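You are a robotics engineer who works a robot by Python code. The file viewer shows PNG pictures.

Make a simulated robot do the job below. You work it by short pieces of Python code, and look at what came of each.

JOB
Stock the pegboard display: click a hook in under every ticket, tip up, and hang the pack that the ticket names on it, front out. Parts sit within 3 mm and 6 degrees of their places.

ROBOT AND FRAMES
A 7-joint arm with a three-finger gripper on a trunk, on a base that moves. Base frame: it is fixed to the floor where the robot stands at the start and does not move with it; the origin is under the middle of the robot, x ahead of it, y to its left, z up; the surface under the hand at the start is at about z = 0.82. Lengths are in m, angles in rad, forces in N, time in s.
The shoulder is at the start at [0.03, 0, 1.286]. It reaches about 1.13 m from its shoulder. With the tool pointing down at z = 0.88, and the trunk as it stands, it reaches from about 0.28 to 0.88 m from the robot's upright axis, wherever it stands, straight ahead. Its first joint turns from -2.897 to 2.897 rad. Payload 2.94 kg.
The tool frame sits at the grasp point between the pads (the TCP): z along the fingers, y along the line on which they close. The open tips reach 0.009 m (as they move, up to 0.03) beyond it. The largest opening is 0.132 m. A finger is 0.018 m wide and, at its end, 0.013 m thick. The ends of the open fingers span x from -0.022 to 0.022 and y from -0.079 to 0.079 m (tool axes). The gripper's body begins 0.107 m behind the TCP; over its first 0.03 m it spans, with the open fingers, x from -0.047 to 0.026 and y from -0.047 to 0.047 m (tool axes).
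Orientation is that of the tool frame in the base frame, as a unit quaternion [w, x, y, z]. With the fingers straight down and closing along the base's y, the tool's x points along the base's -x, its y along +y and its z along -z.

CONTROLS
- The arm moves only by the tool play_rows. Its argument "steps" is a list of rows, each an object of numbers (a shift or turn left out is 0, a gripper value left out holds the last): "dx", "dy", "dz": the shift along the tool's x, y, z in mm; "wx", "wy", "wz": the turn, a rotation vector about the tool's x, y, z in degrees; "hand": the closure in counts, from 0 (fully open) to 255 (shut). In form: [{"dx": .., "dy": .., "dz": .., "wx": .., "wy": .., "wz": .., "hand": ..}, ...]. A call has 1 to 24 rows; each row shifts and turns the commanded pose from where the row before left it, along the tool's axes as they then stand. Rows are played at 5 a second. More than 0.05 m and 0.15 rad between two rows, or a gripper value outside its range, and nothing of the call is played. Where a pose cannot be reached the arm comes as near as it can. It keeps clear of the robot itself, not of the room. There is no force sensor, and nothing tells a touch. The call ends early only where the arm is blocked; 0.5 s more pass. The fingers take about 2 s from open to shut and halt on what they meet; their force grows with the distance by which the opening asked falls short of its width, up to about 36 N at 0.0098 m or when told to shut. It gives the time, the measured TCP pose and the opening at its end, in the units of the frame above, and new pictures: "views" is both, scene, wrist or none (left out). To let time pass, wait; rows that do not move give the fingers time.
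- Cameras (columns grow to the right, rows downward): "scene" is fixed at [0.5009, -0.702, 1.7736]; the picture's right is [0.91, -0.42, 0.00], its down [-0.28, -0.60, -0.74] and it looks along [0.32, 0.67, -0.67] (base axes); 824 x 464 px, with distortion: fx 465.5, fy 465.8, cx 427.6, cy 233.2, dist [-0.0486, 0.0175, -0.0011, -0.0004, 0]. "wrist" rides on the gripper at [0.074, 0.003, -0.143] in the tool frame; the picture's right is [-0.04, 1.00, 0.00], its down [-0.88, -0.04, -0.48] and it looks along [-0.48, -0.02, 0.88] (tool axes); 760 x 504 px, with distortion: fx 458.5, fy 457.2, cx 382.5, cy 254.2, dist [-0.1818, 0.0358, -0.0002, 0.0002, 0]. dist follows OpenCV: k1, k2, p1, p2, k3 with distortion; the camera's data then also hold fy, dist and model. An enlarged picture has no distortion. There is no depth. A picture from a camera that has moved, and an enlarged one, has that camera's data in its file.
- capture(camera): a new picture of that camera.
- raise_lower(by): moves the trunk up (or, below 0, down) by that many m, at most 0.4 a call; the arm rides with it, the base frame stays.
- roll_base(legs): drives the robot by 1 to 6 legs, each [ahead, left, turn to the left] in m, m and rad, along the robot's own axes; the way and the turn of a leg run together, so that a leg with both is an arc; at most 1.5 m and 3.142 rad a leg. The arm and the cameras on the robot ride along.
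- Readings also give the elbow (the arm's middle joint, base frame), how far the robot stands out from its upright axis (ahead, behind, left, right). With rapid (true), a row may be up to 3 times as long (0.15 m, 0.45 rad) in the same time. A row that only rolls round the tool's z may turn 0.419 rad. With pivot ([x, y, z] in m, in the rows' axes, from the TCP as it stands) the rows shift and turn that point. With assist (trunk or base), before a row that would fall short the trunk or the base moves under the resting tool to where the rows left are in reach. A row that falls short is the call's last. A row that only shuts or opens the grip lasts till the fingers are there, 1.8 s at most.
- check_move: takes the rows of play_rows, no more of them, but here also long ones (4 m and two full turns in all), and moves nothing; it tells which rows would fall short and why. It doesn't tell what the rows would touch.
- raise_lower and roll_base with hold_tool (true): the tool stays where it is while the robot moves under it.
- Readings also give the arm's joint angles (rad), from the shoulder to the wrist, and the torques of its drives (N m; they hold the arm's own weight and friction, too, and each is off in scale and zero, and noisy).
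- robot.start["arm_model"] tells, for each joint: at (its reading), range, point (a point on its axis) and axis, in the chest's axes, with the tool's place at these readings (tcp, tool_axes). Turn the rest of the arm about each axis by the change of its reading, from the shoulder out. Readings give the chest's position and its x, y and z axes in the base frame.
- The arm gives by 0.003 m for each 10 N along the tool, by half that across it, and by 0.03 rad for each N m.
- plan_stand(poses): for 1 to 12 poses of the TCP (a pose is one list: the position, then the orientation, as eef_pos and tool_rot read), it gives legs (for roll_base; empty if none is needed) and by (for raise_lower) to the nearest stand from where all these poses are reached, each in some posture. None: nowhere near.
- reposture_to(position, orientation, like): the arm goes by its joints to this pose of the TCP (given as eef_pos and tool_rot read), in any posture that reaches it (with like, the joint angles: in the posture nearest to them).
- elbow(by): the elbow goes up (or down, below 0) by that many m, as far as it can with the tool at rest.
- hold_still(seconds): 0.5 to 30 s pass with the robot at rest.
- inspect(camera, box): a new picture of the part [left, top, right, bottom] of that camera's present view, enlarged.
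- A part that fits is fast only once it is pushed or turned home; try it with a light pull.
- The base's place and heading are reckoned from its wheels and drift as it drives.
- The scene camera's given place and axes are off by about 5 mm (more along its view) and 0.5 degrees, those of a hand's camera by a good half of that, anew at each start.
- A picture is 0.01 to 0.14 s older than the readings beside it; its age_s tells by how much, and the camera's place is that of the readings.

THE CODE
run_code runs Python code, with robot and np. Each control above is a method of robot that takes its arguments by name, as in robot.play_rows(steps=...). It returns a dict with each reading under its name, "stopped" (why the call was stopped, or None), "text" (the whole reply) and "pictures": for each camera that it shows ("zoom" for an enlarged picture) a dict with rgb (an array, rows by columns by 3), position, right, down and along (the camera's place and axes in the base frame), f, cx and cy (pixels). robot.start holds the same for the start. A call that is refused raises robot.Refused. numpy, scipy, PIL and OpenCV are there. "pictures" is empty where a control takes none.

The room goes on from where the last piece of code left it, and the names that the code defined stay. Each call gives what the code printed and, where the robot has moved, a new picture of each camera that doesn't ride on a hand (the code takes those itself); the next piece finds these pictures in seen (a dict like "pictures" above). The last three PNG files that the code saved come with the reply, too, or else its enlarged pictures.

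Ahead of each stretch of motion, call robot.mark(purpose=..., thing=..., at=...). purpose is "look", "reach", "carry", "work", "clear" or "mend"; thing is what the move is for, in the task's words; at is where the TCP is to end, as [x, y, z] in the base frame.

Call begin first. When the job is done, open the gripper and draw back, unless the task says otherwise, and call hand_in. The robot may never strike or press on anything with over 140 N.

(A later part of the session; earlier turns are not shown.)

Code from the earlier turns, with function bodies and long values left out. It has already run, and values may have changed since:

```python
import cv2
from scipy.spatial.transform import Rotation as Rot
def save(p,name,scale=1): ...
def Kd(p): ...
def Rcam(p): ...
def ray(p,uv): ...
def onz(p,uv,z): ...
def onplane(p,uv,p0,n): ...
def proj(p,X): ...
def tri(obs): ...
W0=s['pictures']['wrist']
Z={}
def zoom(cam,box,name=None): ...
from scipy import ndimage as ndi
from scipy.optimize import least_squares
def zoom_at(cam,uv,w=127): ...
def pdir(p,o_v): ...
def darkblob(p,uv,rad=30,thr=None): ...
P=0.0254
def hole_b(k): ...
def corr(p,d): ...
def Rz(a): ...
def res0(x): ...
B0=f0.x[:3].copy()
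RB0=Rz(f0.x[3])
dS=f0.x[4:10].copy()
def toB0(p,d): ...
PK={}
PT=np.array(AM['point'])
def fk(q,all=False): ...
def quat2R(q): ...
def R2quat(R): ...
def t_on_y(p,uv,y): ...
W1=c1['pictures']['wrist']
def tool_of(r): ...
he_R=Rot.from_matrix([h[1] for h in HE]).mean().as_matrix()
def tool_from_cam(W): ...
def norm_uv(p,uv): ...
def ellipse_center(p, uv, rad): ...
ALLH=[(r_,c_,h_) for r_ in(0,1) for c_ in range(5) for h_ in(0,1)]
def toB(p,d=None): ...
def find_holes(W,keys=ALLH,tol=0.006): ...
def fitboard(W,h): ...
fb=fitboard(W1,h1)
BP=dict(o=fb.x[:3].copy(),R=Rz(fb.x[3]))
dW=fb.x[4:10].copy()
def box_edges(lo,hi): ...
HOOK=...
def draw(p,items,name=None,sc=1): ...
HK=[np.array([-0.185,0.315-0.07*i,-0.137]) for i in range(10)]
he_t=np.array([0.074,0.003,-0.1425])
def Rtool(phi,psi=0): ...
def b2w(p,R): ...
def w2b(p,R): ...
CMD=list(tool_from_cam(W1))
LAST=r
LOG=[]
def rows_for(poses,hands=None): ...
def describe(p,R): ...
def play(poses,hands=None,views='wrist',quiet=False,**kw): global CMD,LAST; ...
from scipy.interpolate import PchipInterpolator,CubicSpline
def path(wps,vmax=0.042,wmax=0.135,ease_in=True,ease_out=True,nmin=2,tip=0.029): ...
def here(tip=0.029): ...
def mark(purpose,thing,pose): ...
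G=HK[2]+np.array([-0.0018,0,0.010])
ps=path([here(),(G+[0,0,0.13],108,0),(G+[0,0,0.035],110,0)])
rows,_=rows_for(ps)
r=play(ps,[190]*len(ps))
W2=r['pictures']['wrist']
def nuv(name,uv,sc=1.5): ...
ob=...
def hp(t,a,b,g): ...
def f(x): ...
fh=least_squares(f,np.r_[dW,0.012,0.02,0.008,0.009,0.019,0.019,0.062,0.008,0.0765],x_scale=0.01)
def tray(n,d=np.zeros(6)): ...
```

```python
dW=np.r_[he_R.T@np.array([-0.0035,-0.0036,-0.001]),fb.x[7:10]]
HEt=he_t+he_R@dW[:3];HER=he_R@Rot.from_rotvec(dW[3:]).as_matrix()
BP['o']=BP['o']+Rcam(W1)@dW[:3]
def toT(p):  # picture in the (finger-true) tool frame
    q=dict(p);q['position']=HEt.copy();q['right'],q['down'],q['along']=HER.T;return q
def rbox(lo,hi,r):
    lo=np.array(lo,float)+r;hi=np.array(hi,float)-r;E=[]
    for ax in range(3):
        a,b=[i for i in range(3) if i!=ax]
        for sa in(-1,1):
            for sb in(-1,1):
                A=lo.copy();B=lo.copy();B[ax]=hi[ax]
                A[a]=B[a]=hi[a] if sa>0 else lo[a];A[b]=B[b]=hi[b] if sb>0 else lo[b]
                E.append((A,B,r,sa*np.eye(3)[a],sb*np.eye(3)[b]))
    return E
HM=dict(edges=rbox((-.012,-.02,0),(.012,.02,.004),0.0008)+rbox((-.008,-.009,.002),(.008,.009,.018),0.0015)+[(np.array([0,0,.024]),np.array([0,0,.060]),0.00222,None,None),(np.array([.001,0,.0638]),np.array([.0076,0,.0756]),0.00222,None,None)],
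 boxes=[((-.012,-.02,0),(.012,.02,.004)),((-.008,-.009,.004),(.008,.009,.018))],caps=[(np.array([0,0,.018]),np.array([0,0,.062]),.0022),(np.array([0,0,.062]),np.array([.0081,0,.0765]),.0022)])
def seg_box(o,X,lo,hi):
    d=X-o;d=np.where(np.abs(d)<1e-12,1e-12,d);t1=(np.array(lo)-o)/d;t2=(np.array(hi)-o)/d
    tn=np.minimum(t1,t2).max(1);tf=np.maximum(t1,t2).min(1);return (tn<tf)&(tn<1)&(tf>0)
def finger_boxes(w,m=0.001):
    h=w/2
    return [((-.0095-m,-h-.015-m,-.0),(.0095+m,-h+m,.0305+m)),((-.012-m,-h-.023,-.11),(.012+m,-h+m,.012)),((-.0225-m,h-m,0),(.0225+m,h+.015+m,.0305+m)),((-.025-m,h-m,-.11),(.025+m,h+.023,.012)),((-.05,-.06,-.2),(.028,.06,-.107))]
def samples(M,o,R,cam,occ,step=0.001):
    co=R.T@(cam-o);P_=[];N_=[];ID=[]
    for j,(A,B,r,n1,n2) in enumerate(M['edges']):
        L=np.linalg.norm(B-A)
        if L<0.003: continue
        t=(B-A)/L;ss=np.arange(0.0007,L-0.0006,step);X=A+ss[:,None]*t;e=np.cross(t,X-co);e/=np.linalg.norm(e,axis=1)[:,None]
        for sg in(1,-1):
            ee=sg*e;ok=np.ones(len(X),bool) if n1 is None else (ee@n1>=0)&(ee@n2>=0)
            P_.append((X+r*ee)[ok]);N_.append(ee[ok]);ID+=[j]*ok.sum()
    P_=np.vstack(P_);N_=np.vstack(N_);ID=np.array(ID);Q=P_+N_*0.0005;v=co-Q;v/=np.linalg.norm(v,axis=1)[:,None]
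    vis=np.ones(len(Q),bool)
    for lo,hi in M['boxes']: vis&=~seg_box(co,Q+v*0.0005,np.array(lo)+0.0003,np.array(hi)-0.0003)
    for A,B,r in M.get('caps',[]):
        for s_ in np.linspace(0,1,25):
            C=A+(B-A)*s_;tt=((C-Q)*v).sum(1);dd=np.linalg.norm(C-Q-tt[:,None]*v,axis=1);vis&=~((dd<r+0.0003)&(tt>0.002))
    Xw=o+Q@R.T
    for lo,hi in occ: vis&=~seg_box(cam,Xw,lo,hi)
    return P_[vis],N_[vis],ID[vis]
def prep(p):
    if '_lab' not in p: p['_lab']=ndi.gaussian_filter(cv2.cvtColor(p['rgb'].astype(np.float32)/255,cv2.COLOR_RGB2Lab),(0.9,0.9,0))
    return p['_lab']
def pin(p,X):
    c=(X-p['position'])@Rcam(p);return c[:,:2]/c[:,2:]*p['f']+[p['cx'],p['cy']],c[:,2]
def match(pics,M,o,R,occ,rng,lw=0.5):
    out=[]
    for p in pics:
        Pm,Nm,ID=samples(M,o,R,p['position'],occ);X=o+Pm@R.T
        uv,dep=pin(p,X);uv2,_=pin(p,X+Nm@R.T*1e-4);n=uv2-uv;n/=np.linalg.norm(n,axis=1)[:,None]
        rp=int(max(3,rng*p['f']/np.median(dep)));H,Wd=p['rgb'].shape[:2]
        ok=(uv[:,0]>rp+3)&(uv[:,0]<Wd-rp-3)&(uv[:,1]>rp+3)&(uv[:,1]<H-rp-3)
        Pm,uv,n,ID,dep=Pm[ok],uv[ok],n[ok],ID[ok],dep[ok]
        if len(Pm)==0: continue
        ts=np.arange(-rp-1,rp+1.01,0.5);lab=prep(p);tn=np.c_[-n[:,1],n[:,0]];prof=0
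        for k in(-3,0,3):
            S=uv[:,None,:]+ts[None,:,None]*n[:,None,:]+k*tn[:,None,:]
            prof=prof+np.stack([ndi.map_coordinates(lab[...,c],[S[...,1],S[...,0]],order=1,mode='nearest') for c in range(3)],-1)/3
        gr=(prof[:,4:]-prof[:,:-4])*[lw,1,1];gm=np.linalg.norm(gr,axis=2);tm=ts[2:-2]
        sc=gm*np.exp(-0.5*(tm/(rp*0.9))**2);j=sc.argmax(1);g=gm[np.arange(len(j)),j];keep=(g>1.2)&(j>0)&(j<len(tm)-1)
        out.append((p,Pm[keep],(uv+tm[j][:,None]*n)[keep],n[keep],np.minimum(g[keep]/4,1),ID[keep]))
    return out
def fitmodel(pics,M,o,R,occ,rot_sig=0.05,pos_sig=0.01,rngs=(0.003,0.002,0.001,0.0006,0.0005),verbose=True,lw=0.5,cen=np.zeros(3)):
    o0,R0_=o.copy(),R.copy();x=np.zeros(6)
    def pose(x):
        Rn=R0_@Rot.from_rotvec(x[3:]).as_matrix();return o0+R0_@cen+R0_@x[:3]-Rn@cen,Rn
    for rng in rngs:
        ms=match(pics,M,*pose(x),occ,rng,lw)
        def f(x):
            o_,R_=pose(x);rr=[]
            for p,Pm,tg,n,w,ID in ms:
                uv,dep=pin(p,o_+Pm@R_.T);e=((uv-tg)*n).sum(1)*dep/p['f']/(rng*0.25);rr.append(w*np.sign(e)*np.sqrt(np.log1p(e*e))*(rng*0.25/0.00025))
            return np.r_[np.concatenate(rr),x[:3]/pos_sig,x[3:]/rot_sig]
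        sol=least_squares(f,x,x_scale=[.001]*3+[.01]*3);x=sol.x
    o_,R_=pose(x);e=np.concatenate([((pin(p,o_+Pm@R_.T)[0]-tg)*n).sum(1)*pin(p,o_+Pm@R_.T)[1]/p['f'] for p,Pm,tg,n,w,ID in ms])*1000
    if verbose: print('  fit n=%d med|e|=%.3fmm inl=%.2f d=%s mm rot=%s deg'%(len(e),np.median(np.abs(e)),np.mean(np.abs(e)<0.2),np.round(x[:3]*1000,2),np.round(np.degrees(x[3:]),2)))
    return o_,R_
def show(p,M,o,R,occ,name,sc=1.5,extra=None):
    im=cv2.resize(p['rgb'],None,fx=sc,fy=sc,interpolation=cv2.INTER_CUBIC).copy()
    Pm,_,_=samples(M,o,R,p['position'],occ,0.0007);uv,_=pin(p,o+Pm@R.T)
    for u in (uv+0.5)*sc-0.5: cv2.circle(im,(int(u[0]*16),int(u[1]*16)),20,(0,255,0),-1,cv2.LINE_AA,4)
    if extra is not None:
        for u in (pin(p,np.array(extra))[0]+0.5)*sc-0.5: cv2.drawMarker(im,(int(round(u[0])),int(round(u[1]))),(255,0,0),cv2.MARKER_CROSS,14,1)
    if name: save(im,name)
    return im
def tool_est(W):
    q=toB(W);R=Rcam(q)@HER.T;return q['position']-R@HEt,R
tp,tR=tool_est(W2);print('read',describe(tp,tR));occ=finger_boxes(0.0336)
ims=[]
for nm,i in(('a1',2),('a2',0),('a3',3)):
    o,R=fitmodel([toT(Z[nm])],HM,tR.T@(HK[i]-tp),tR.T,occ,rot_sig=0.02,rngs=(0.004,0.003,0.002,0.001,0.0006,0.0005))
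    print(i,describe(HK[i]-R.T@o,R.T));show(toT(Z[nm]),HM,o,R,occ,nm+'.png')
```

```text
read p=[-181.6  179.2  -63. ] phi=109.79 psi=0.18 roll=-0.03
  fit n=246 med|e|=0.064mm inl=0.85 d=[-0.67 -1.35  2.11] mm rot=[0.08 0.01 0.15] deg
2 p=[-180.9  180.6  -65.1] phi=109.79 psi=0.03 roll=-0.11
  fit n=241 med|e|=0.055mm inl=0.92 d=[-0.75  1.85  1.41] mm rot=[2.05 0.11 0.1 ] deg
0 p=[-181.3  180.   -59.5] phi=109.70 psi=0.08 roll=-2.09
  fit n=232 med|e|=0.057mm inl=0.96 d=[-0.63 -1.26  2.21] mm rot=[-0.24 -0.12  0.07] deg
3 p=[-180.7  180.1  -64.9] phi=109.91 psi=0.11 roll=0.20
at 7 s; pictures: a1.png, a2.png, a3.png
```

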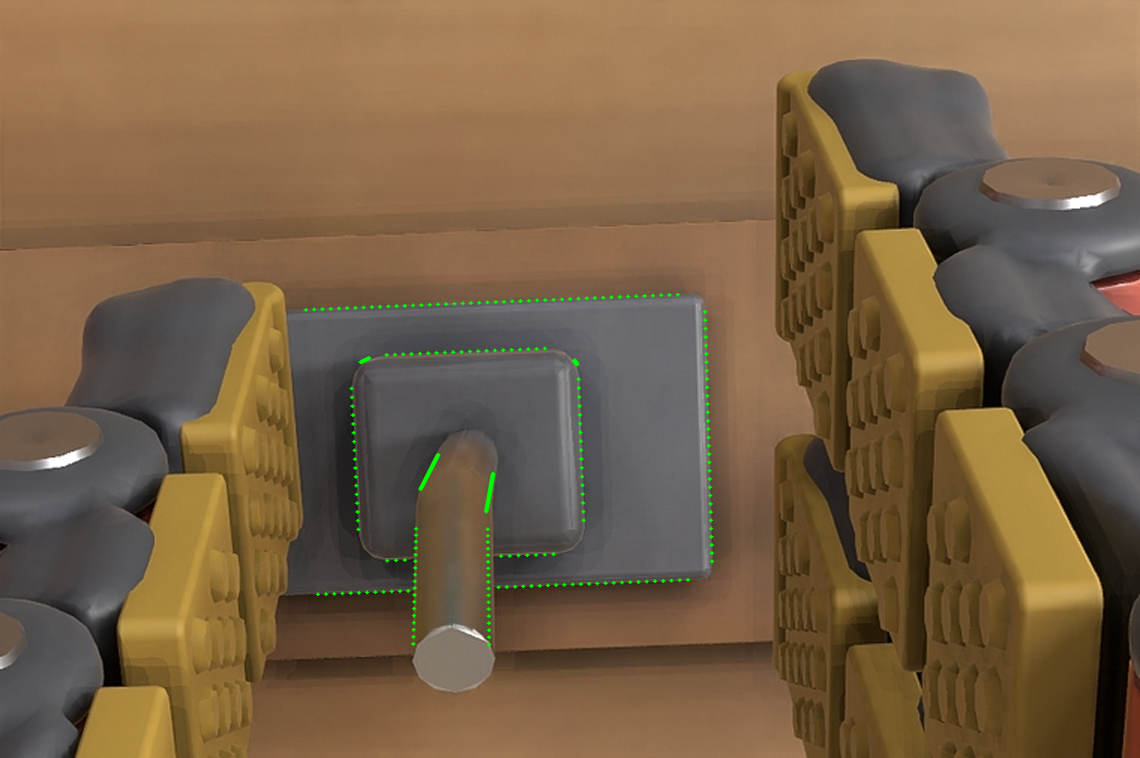

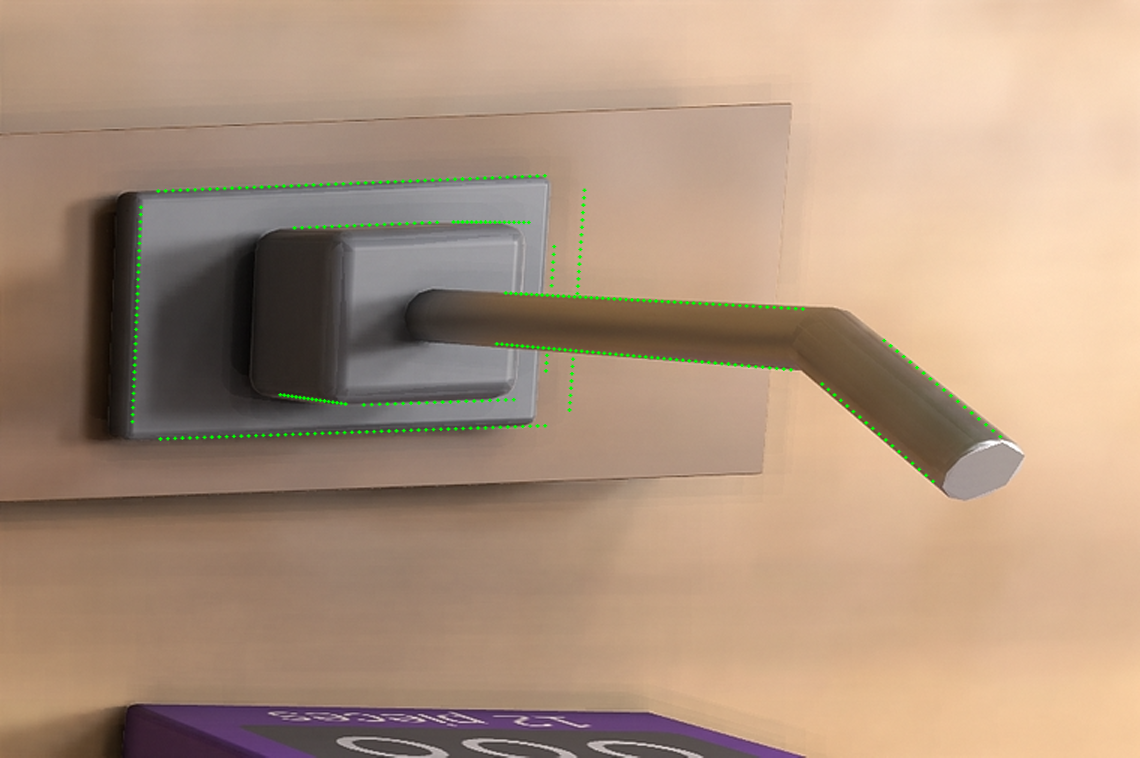

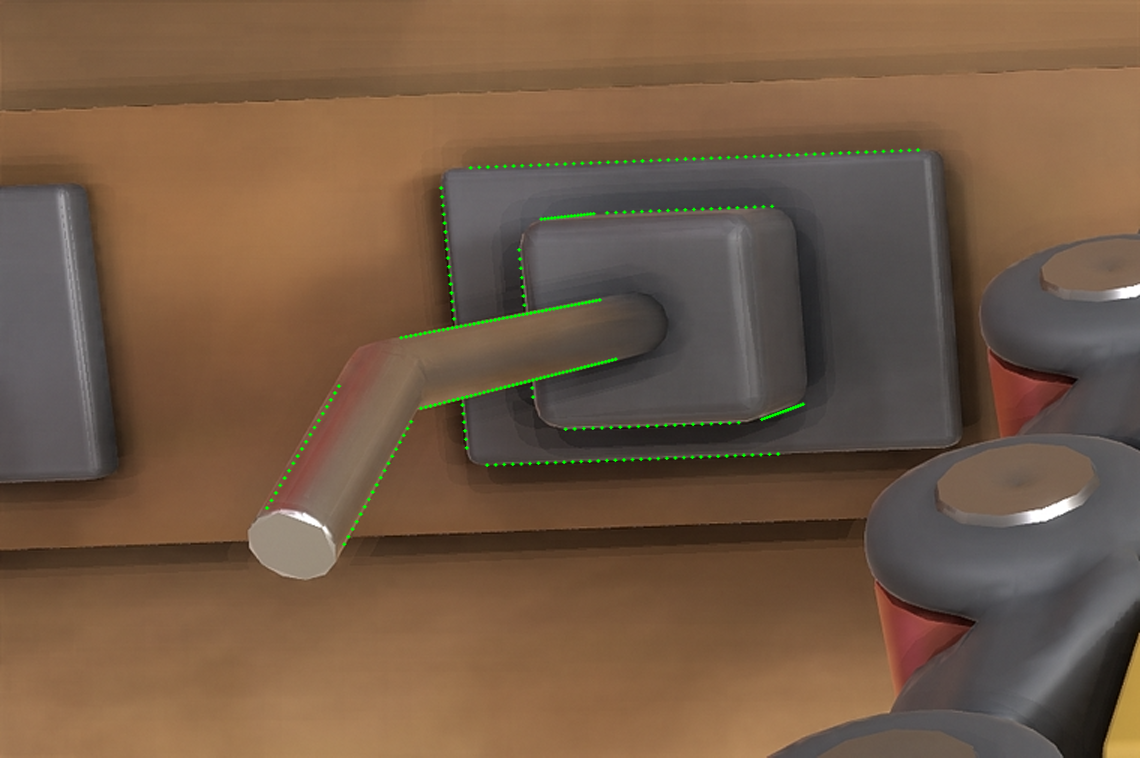

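```python
HM['edges'][-2]=HM['edges'][-2][:2]+(0.00236,None,None);HM['edges'][-1]=HM['edges'][-1][:2]+(0.00236,None,None)
OFF=[np.zeros(3),np.eye(3)];FIX=[]
def setoff(p,R,tag=''):
    cp,cR=w2b(*CMD);OFF[0]=p-cp;OFF[1]=R@cR.T
    FIX.append(dict(tag=tag,true=(p.copy(),R.copy()),log=LOG[-1]))
    print(' true',describe(p,R),' off',np.round(OFF[0]*1000,2),np.round(np.degrees(Rot.from_matrix(OFF[1]).as_rotvec()),2))
def true_now():
    cp,cR=w2b(*CMD);return cp+OFF[0],OFF[1]@cR
def here(tip=0.029):
    p,R=true_now();y=R[:,1];psi=np.degrees(np.arctan2(-y[0],y[1]));zz=Rz(-np.radians(psi))@R[:,2]
    return (p+R[:,2]*tip,np.degrees(np.arctan2(-zz[2],zz[0])),psi)
def tocmd(ps): return [(p-OFF[0],OFF[1].T@R) for p,R in ps]
def go(ps,hands=None,**kw): return play(tocmd(ps),hands,**kw)
def chk(ps):
    rows,_=rows_for(tocmd(ps));return len(rows),robot.check_move(steps=rows)['text']
setoff(np.array([-0.1808,0.1805,-0.065]),Rtool(109.85,0.08),'pre2')
G=HK[2]+np.array([-0.0016,0,0.010])
ps=path([here(),(G+[0,0,0.015],110,0),(G,110,0)],vmax=0.014)
mark('reach','hook for SCREW EYES',ps[-1])
r=go(ps+[ps[-1]],[None]*len(ps)+[255])
W3=r['pictures']['wrist'];save(W3,'w3.png',1.5)
zoom('wrist',[295,140,485,266],'a1');save(Z['a1'],'a1.png',1.5)
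zoom('scene',[325,240,395,310],'sz')
```

```text
true p=[-180.8  180.5  -65. ] phi=109.85 psi=0.08 roll=0.00  off [-0.51  1.81  0.75] [ 0.   -0.15  0.08]
t 9.8 rows 6 grip 0.018 q [-0.272, 0.988, 0.344, 1.129, 0.106, 1.014, 0.171]
 cmd  p=[-176.2  173.2 -100.5] phi=110.15 psi=-0.08 roll=-0.00
 eef  p=[-175.9  174.   -96.6] phi=110.03 psi=0.16 roll=0.49
 cam  p=[-175.9  174.8  -95.3] phi=109.81 psi=0.22 roll=0.35
at 10 s; pictures: scene, w3.png, a1.png, sz.png
```

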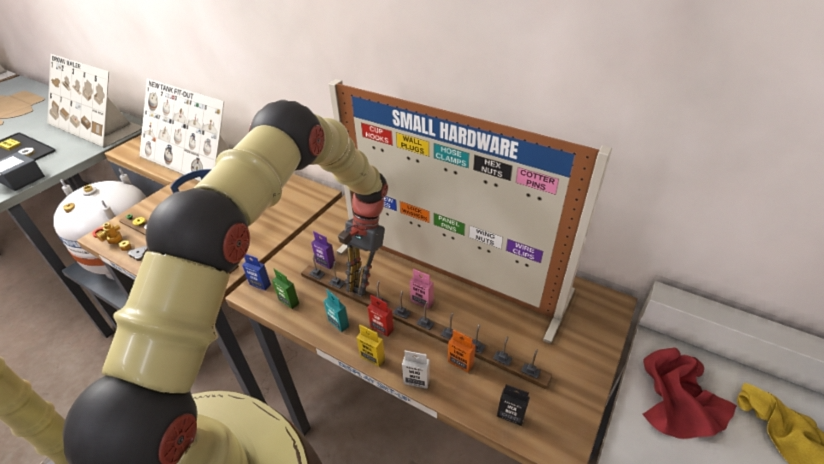

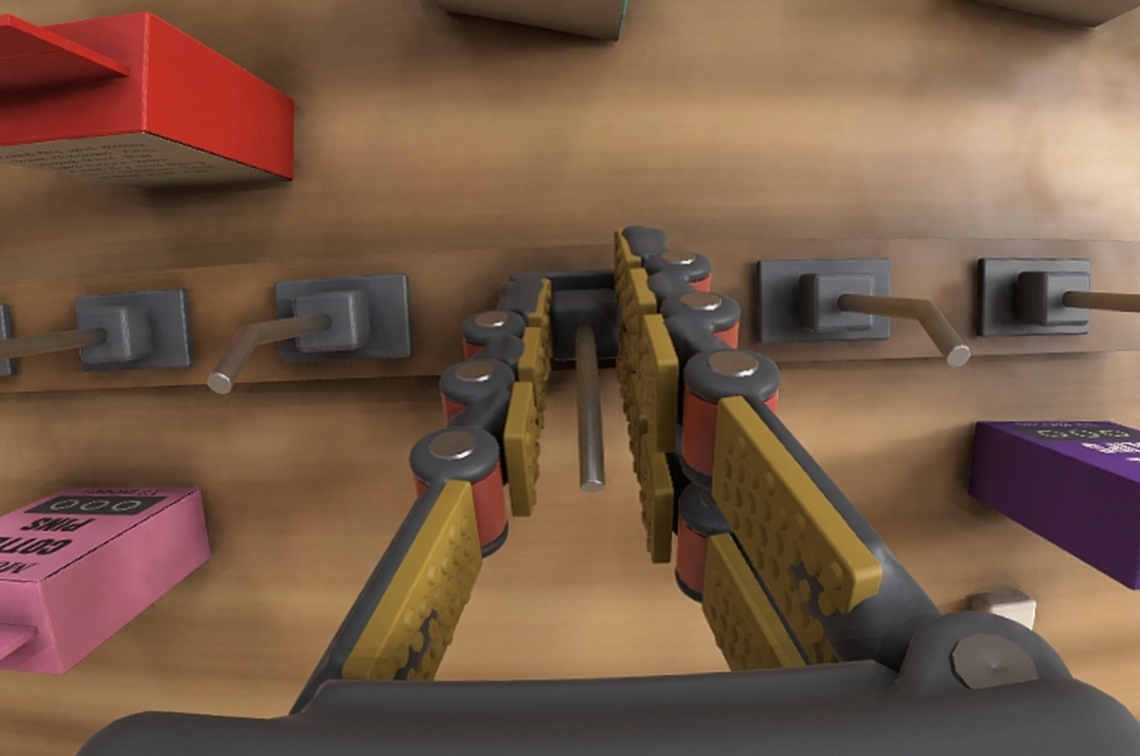

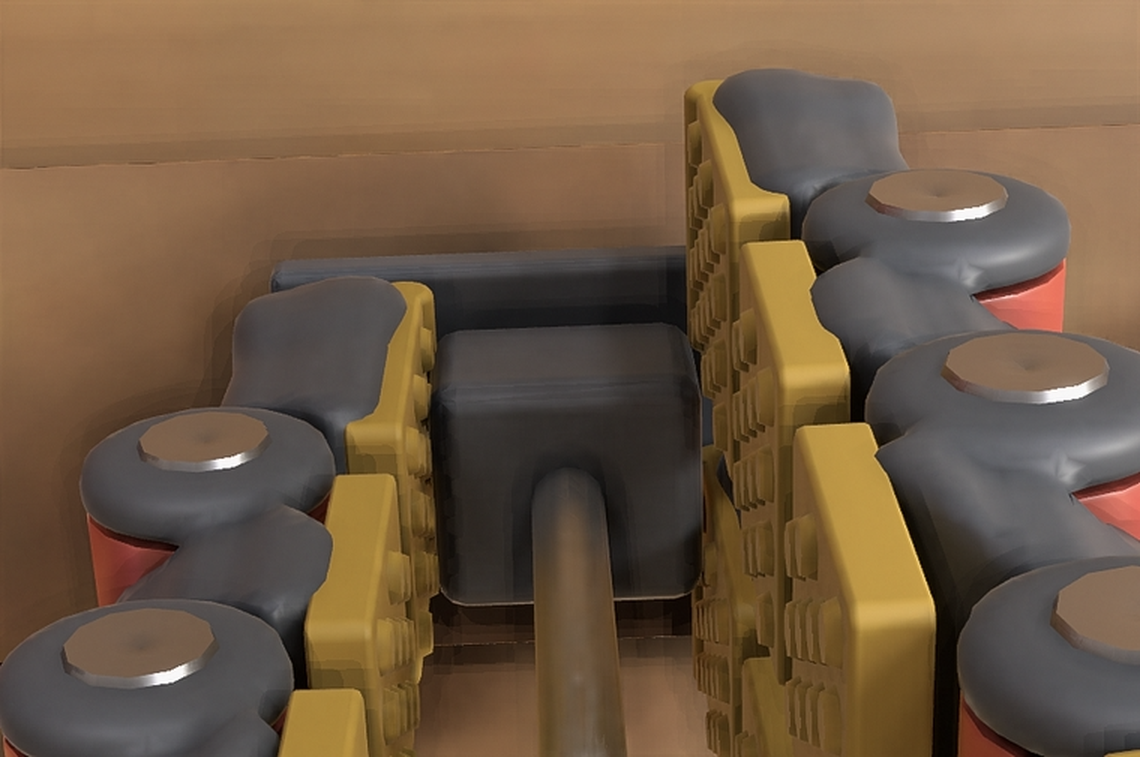

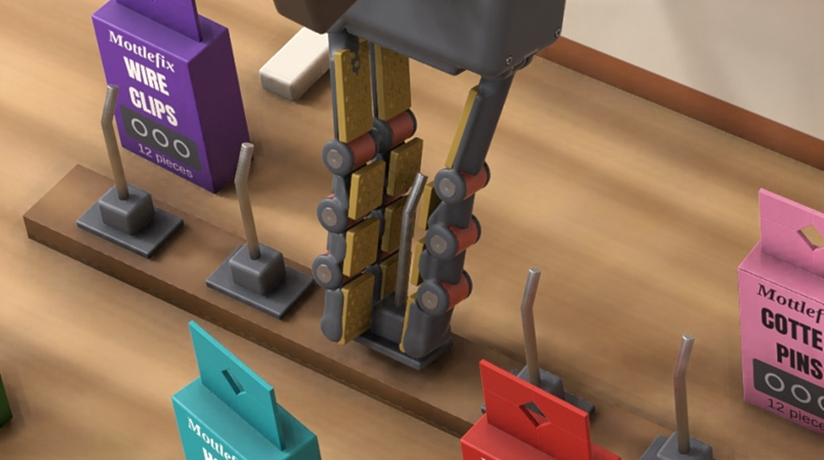

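```python
def shiftM(M,d):
    d=np.array(d,float)
    return dict(edges=[(A+d,B+d,r,n1,n2) for A,B,r,n1,n2 in M['edges']],boxes=[(np.array(a)+d,np.array(b)+d) for a,b in M['boxes']],caps=[(A+d,B+d,r) for A,B,r in M.get('caps',[])])
def joinM(Ms): return {k:sum([m.get(k,[]) for m in Ms],[]) for k in('edges','boxes','caps')}
def zoomT(X,w=190):
    Wt=toT(W0);uv=proj(Wt,X)[0];return toT(zoom_at('wrist',uv,w))
def rackfix(W,ids,grip,ref,showname=None,guess=None):
    tp,tR=tool_est(W) if guess is None else guess;occ=finger_boxes(grip)
    M=joinM([shiftM(HM,HK[i]-HK[ref]) for i in ids]);pics=[]
    for i in ids:
        X=tR.T@(HK[i]+[0.003,0,0.03]-tp);uv=proj(toT(W0),X)[0]
        if 30<uv[0]<730: pics.append(zoomT(X,200))
    o,R=fitmodel(pics,M,tR.T@(HK[ref]-tp),tR.T,occ,rot_sig=0.004,pos_sig=0.004,rngs=(0.004,0.003,0.002,0.001,0.0006,0.0005))
    if showname:
        ims=[show(p,M,o,R,occ,None,1) for p in pics[:4]]
        while len(ims)%2: ims.append(ims[0]*0)
        hh=min(i.shape[0] for i in ims);ww=min(i.shape[1] for i in ims);ims=[i[:hh,:ww] for i in ims]
        save(np.vstack([np.hstack(ims[j:j+2]) for j in range(0,len(ims),2)]),showname)
    return HK[ref]-R.T@o,R.T
print('read',describe(*tool_est(W3)),' expected',describe(*true_now()))
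tp,tR=rackfix(W3,[0,1,3,4],0.018,2,'rk.png');print(describe(tp,tR))
occ=finger_boxes(0.018,0.0005)
pa=zoomT(np.array([0,0,-0.005]),260)
for nm,uv in (('tip',(592/1.5,485/1.5)),):
    o_,v_=ray(toT(W3),uv);print(o_,v_)
Rg=tR.T@Rot.from_euler('y',14,degrees=True).as_matrix();og=tR.T@(HK[2]+[0,0,0.003]-tp)
o,R=fitmodel([pa],HM,og,Rg,occ,rot_sig=0.2,cen=np.array([0,0,0.012]))
print('hook in board',tp+tR@o-HK[2],np.degrees(Rot.from_matrix(tR@R).as_rotvec()),'in tool',o)
show(pa,HM,o,R,occ,'a1.png',extra=[o+R@[0.0081,0,0.0765]]);print(r['joint torques'],LOG[-2]['r']['joint torques'])
```

```text
read p=[-175.9  174.8  -95.3] phi=109.81 psi=0.22 roll=0.35  expected p=[-176.7  175.   -99.7] phi=110.00 psi=-0.00 roll=0.00
  fit n=1314 med|e|=0.044mm inl=0.97 d=[-0.17 -0.26  2.56] mm rot=[-0.04 -0.06  0.06] deg
p=[-175.7  175.   -97.9] phi=109.87 psi=0.16 roll=0.39
[ 0.0705 -0.0006 -0.1435] [-0.6024  0.0042  0.7982]
  fit n=133 med|e|=0.005mm inl=1.00 d=[ 0.94 -0.13  1.16] mm rot=[0.04 1.9  0.  ] deg
hook in board [ 0.0008 -0.0001  0.004 ] [ 0.0403 15.9035 -0.0046] in tool [-0.0039 -0.0003  0.0359]
[0.27, -29.06, -14.62, -6.35, -0.9, 1.01, 0.09] [-0.32, -30.63, -17.51, -9.19, 0.04, 1.1, 0.09]
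at 10 s; pictures: rk.png, a1.png
```

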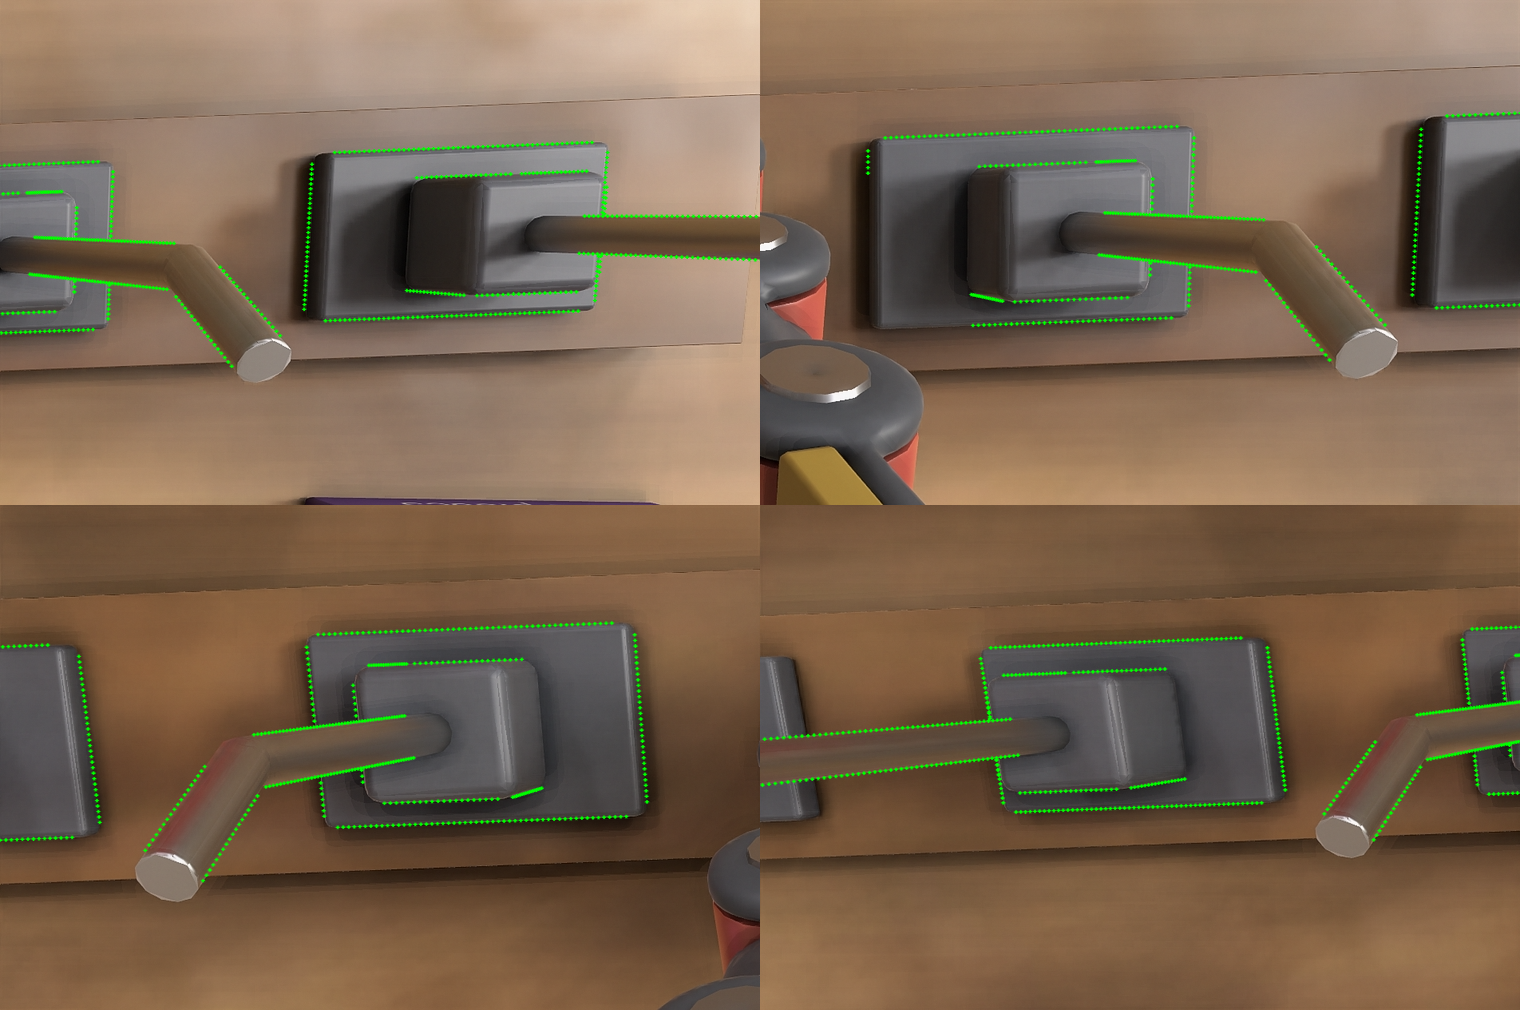

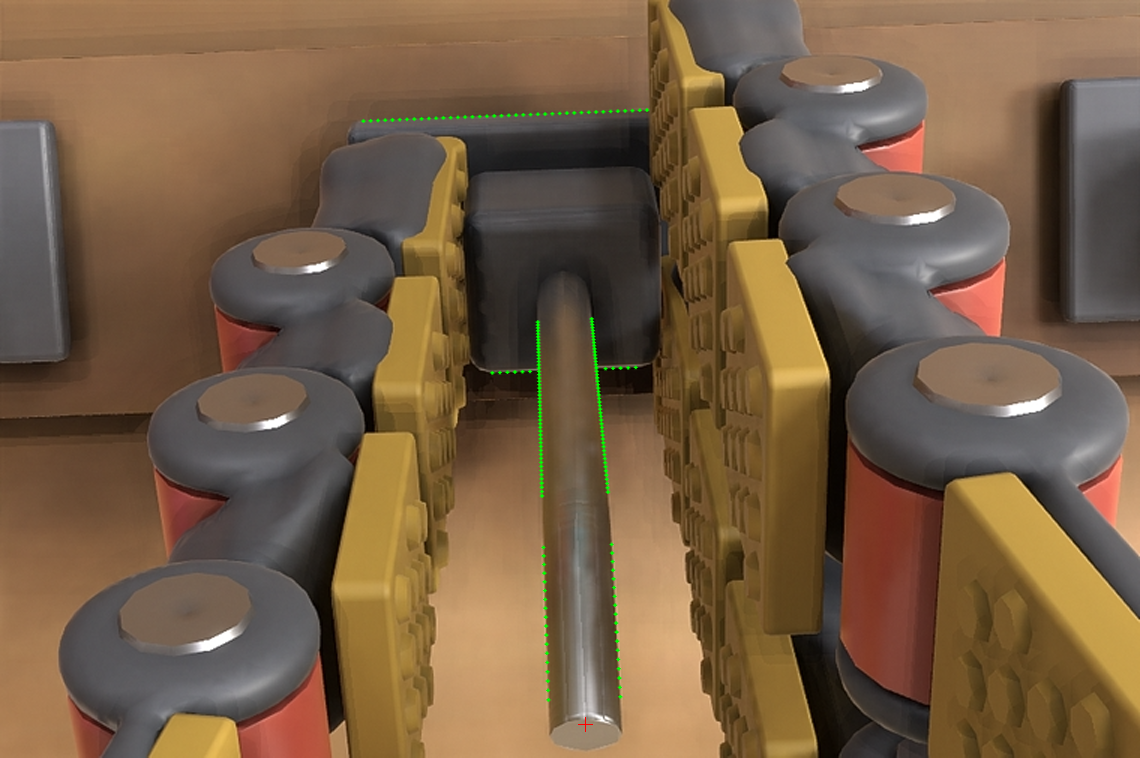

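```python
TIP=0.032
def j1_point():
    c=np.array(LAST['chest position']);A=np.array(LAST['chest axes']).T
    return BP['R'].T@(c+A@PT[1]-BP['o'])
J1=j1_point();print(J1)
def azim(p): return np.degrees(np.arctan2(p[1]-J1[1],p[0]-J1[0]))
wc=tp-tR[:,2]*0.268;print(azim(wc),-np.degrees(r['joint angles'][0])+np.degrees(0.5913-fb.x[3]))
# add the rod's end face to the hook model
_samples=samples
def samples(M,o,R,cam,occ,step=0.001):
    P_,N_,ID=_samples(M,o,R,cam,occ,step)
    for C,nn,rad in M.get('circles',[]):
        co=R.T@(cam-o);v=co-C;v/=np.linalg.norm(v);u1=np.cross(nn,[0,1,0]);u2=np.cross(nn,u1)
        a=np.linspace(0,2*np.pi,36,endpoint=False);e=np.cos(a)[:,None]*u1+np.sin(a)[:,None]*u2
        ok=(e@v<0.02) if nn@v>0 else (e@v>-0.02)
        Q=C+rad*e
        for lo,hi in occ: ok&=~seg_box(cam,o+Q@R.T,lo,hi)
        P_=np.vstack([P_,Q[ok]]);N_=np.vstack([N_,e[ok]]);ID=np.r_[ID,[-1]*ok.sum()]
    return P_,N_,ID
td=np.array([0.0081,0,0.0145]);td/=np.linalg.norm(td)
HM['circles']=[(np.array([0.0081,0,0.0765]),td,0.00232)]
def shiftM(M,d):
    d=np.array(d,float)
    return dict(edges=[(A+d,B+d,r,n1,n2) for A,B,r,n1,n2 in M['edges']],boxes=[(np.array(a)+d,np.array(b)+d) for a,b in M['boxes']],caps=[(A+d,B+d,r) for A,B,r in M.get('caps',[])],circles=[(C+d,n_,r) for C,n_,r in M.get('circles',[])])
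def joinM(Ms): return {k:sum([m.get(k,[]) for m in Ms],[]) for k in('edges','boxes','caps','circles')}
o,R=fitmodel([pa],HM,o,R,occ,rot_sig=0.2,cen=np.array([0,0,0.012]))
print('hook in board',tp+tR@o-HK[2],np.degrees(Rot.from_matrix(tR@R).as_rotvec()),'in tool',o)
INH=(o,R)
def place_b(row,col): return (hole_b((row,col,0))+hole_b((row,col,1)))/2
RH=np.array([[0,0,1],[0,1,0],[-1,0,0]],float).T  # installed hook: x up, y left, z toward the robot
def tool_for(po,Ro,inh): Rt_=Ro@inh[1].T;return po-Rt_@inh[0],Rt_
def wp_of(pose,tip=0.029):
    p,R=pose;y=R[:,1];psi=np.degrees(np.arctan2(-y[0],y[1]));zz=Rz(-np.radians(psi))@R[:,2]
    return (p+R[:,2]*tip,np.degrees(np.arctan2(-zz[2],zz[0])),psi)
pre=tool_for(place_b(0,0)+[-0.03,0,0],RH,INH);print(describe(*pre))
h0=here();e=wp_of(pre)
m1=np.array([-0.165,0.185,0.02]);m2=np.array([-0.11,0.197,0.15])
wps=[h0,(h0[0]+[0.004,0,0.022],110,0),(h0[0]+[0.006,0,0.07],104,3),(m1,72,azim(m1)),(m2,36,azim(m2)),(e[0]+[-0.02,0,-0.003],e[1]+5,2),e]
ps=path(wps);print(chk(ps))
for p_ in ps: print(describe(*p_))
```

```text
[-0.7734 -0.002   0.3196]
14.297664157630749 14.130193016130583
  fit n=141 med|e|=0.022mm inl=1.00 d=[ 0.23  0.01 -0.49] mm rot=[-0.    0.79 -0.02] deg
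hook in board [ 0.0007 -0.0001  0.0035] [ 0.0379 16.6905 -0.0215] in tool [-0.004  -0.0003  0.0364]
p=[-66.6 203.3 201.2] phi=3.18 psi=0.28 roll=-0.28
(18, 'every row is in reach')
p=[-173.7  175.   -85.7] phi=110.00 psi=-0.00 roll=0.00
p=[-172.5  175.1  -54.9] phi=108.33 psi=0.85 roll=0.00
p=[-173.9  175.5  -19.6] phi=101.81 psi=4.12 roll=0.00
p=[-174.6  176.9    0.1] phi=95.27 psi=7.93 roll=0.00
p=[-175.1  178.6   13.7] phi=88.71 psi=11.71 roll=0.00
p=[-175.1  180.3   26.1] phi=81.87 psi=14.95 roll=0.00
p=[-174.2  181.9   41. ] phi=74.58 psi=16.92 roll=0.00
p=[-171.2  183.3   62.8] phi=67.02 psi=17.08 roll=0.00
p=[-164.5  185.    90.2] phi=59.45 psi=17.04 roll=0.00
p=[-155.2  186.7  119.1] phi=51.88 psi=16.97 roll=0.00
p=[-144.6  188.5  145.6] phi=44.31 psi=16.86 roll=0.00
p=[-133.5  190.1  165.6] phi=36.74 psi=16.71 roll=0.00
p=[-123.8  192.4  178.5] phi=29.41 psi=15.09 roll=0.00
p=[-115.2  195.7  188.3] phi=22.87 psi=11.29 roll=0.00
p=[-105.3  199.2  195.4] phi=16.70 psi=6.91 roll=0.00
p=[-91.7 201.9 199.9] phi=10.26 psi=2.94 roll=0.00
p=[-76.  203.  201.2] phi=5.34 psi=0.98 roll=0.00
p=[-66.6 203.3 201.2] phi=3.18 psi=0.28 roll=0.00
at 10 s; pictures: scene
```

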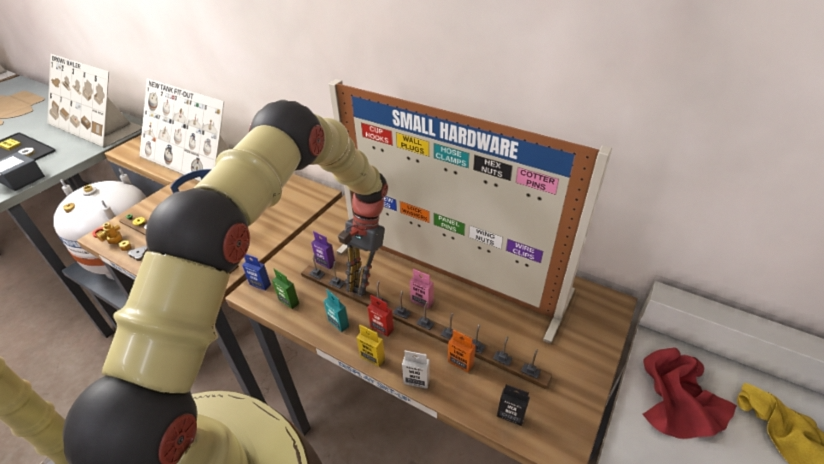

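```python
p0=true_now()
ps=[(p0[0]+[0.001,0,0.005],p0[1])]+ps
mark('carry','hook for CUP HOOKS',tool_for(place_b(0,0),RH,INH))
r=go(ps)
W4=r['pictures']['wrist'];save(W4,'w4.png',1.5)
pa=zoomT(np.array([0,0,0.005]),240);save(pa,'a1.png',1.5)
zoom('scene',[340,115,430,180],'sz');print(r['text'])
```

```text
t 14.9 rows 19 grip 0.018 q [-0.456, 0.26, 0.913, 1.564, 0.473, -1.148, -0.182]
 cmd  p=[-66.1 201.5 200.5] phi=3.33 psi=0.20 roll=0.00
 eef  p=[-67.6 201.  202.5] phi=3.48 psi=0.11 roll=-0.25
 cam  p=[-68.2 200.7 201.9] phi=3.47 psi=0.01 roll=-0.15
time: 14.9
eef_pos: [0.757, 0.2208, 1.1683]
tool_rot: [0.653, -0.223, 0.693, 0.207]
grip_width: 0.018
joint angles: [-0.456, 0.26, 0.913, 1.564, 0.473, -1.148, -0.182]
joint torques: [-0.37, -22.16, -17.58, -9.54, -0.81, -1.73, 0.08]
elbow: [0.4382, -0.1118, 1.5489]
joints allow a turn about the tool's z of: [3.316, -2.793]
trunk travel left (down, up): [-0.35, 0.19]
robot x, y, heading: [0.2717, -0.3746, 0.59]
stands out: [0.764, 0.277, 0.278, 0.27]
chest position: [0.276, -0.3676, 1.2858]
chest axes: [[0.83, 0.5577, -0.0045], [-0.5577, 0.83, -0.0027], [0.0022, 0.0047, 1.0]]
at 15 s; pictures: scene, w4.png, a1.png, sz.png
```

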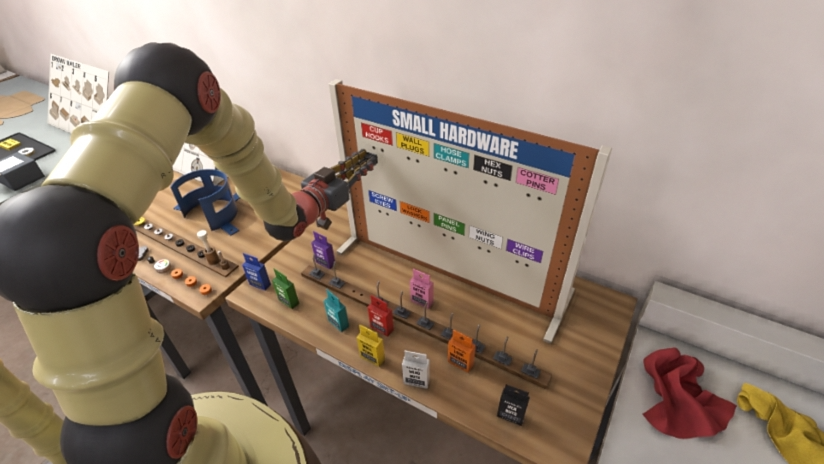

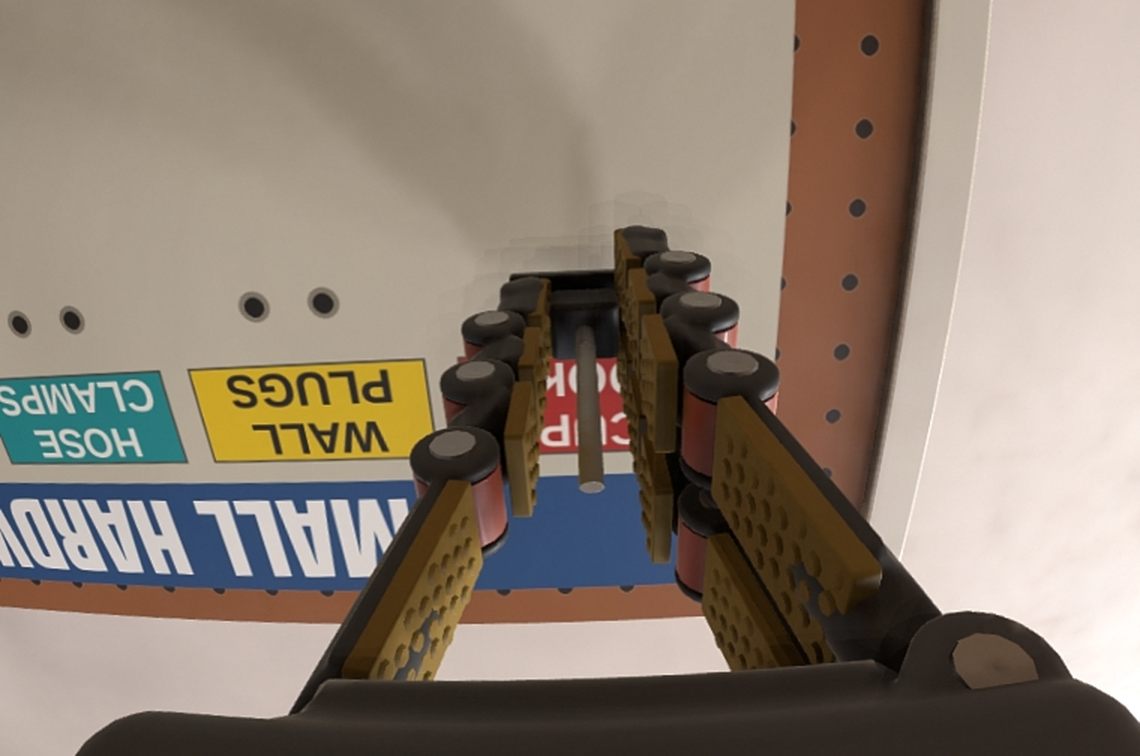

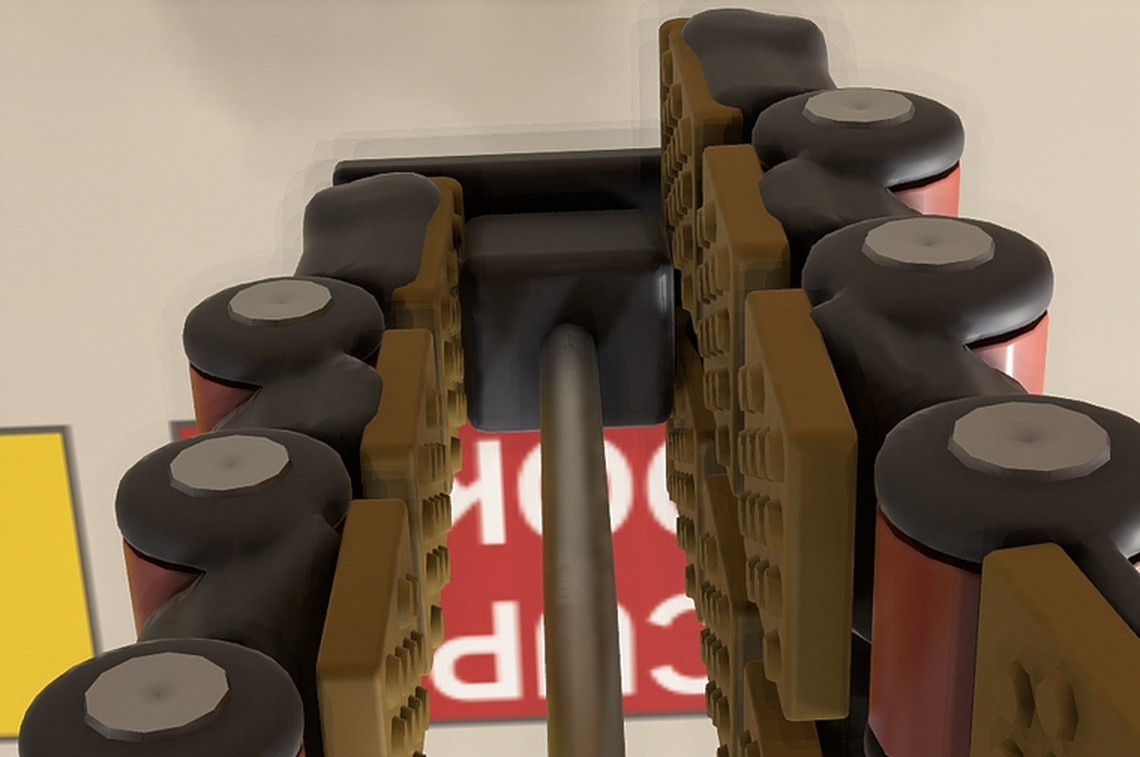

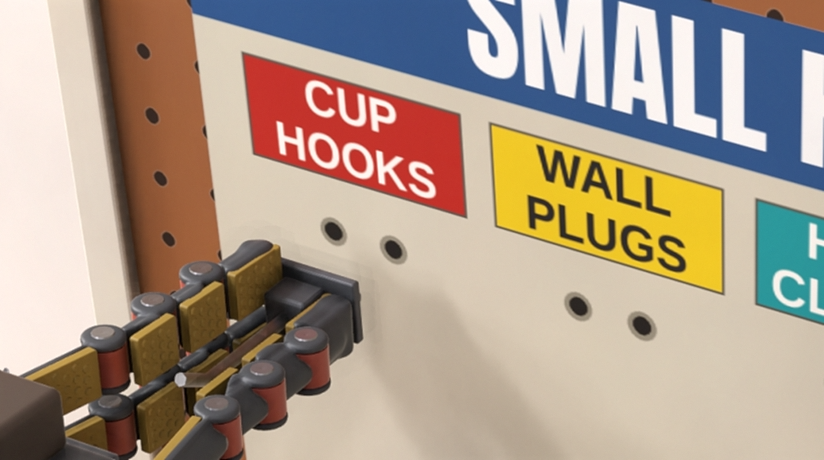

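```python
def hole_any(k): return hole_b(k) if len(k)==3 else np.array([0,k[0]*11.5*P,k[1]*P])
BORD=[(sg,j) for sg in(1,-1) for j in range(-4,13)]
INSTALLED=set()
def find_holes2(W,guess=None,tol=0.005,grip=0.018,extra_occ=(),maxn=14):
    tp,tR=tool_est(W) if guess is None else guess;Wt=toT(W);out={};occ=finger_boxes(grip,0.003)+list(extra_occ);cands=[]
    for k in ALLH+BORD:
        if len(k)==3 and k[:2] in INSTALLED: continue
        X=tR.T@(hole_any(k)-tp);c=(X-HEt)@HER
        if c[2]<0.05 or abs(c[0]/c[2])>1.0 or abs(c[1]/c[2])>0.62: continue
        uv=proj(Wt,X)[0]
        if not(14<uv[0]<746 and 14<uv[1]<440): continue
        Xs=X+np.array([[0,0,0],[.004,0,0],[-.004,0,0],[0,.004,0],[0,-.004,0]])
        if any(seg_box(HEt,Xs,lo,hi).any() for lo,hi in occ): continue
        cands.append((np.linalg.norm(c)+(0.05 if len(k)==2 else 0),k,X,c,uv))
    for _,k,X,c,uv in sorted(cands,key=lambda t:t[0])[:maxn]:
        z=toT(zoom_at('wrist',uv,127));u=pin(z,X[None])[0][0];sc=z['f']/c[2]
        g=z['rgb'].astype(float)[...,0];z2=dict(z);z2['rgb']=np.repeat(z['rgb'][...,:1],3,2)
        b=ellipse_center(z2,u,int(sc*(tol+0.006)))
        if b is None or b[0]>tol*sc*1.3: continue
        vd=tR@(X-HEt);vd/=np.linalg.norm(vd)
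        exp=np.pi*(0.0031*sc)**2*abs(vd[0])/(c[2]/np.linalg.norm(c))
        if not 0.65<b[2]/exp<1.35: continue
        out[k]=norm_uv(z,b[1])
    return out
def boardfix(W,guess=None,verbose=True,**kw):
    tp,tR=tool_est(W);h=find_holes2(W,guess,**kw)
    def pose(x): return tp+x[:3],Rot.from_rotvec(x[3:]).as_matrix()@tR
    def f(x):
        p,R=pose(x);rr=[]
        for k,n in h.items():
            c=(R.T@(hole_any(k)-p)-HEt)@HER;e=(n-c[:2]/c[2])*c[2]/0.00006;rr+=list(np.sign(e)*np.sqrt(4*np.log1p(e*e/4)))
        return np.r_[rr,x[:3]/0.005,x[3:]/0.003]
    def f2(x):
        p,R=pose(x);rr=[]
        for k,n in h.items():
            c=(R.T@(hole_any(k)-p)-HEt)@HER;rr+=list((n-c[:2]/c[2])*c[2]/0.0002)
        return np.r_[rr,x[:3]/0.005,x[3:]/0.003]
    x=least_squares(f2,np.zeros(6),x_scale=0.001).x;so=least_squares(f,x,x_scale=0.001)
    if verbose: print('  holes',len(h),'rms mm %.3f max %.3f'%(np.sqrt(np.mean(f2(so.x)[:-6]**2))*0.2,np.abs(f2(so.x)[:-6]).max()*0.2),'vs reading',np.round(so.x[:3]*1000,1),np.round(np.degrees(so.x[3:]),2))
    return pose(so.x)
tp,tR=boardfix(W4);print(describe(tp,tR))
pa=zoomT(np.array([-0.002,0,-0.003]),270);occ=finger_boxes(0.018,0.0005)
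o,R=fitmodel([pa],HM,*INH,occ,rot_sig=0.05,pos_sig=0.002,cen=np.array([0,0,0.012]),rngs=(0.001,0.0006,0.0005))
show(pa,HM,o,R,occ,'a1.png')
def hookrep(tp,tR,inh,rc):
    ho,hR=tp+tR@inh[0],tR@inh[1]
    print('  hook vs place',np.round((ho-place_b(*rc))*1000,2),'rot(n,l,z)',np.round(np.degrees(Rot.from_matrix(hR@RH.T).as_rotvec()),2));return ho,hR
ho,hR=hookrep(tp,tR,(o,R),(0,0))
def toB_scene(p):
    q=corr(p,dS); q['position']=RB0.T@(q['position']-B0)
    for a in('right','down','along'): q[a]=RB0.T@q[a]
    return q
zs=toB_scene(zoom('scene',[345,135,405,180]))
show(zs,HM,ho,hR,[],'sz.png',extra=[hole_b((0,0,0)),hole_b((0,0,1))])
zoom('scene',[330,270,390,310],'rk')
```

```text
holes 8 rms mm 0.049 max 0.116 vs reading [-0.8  1.4 -4.8] [ 0.03 -0.02  0.1 ]
p=[-69.1 202.1 197.1] phi=3.44 psi=0.11 roll=-0.11
  fit n=152 med|e|=0.007mm inl=1.00 d=[ 0.17  0.03 -0.55] mm rot=[0.19 0.26 0.19] deg
  hook vs place [-31.96  -1.28  -4.17] rot(n,l,z) [-0.02  0.52  0.01]
at 15 s; pictures: a1.png, sz.png, rk.png
```

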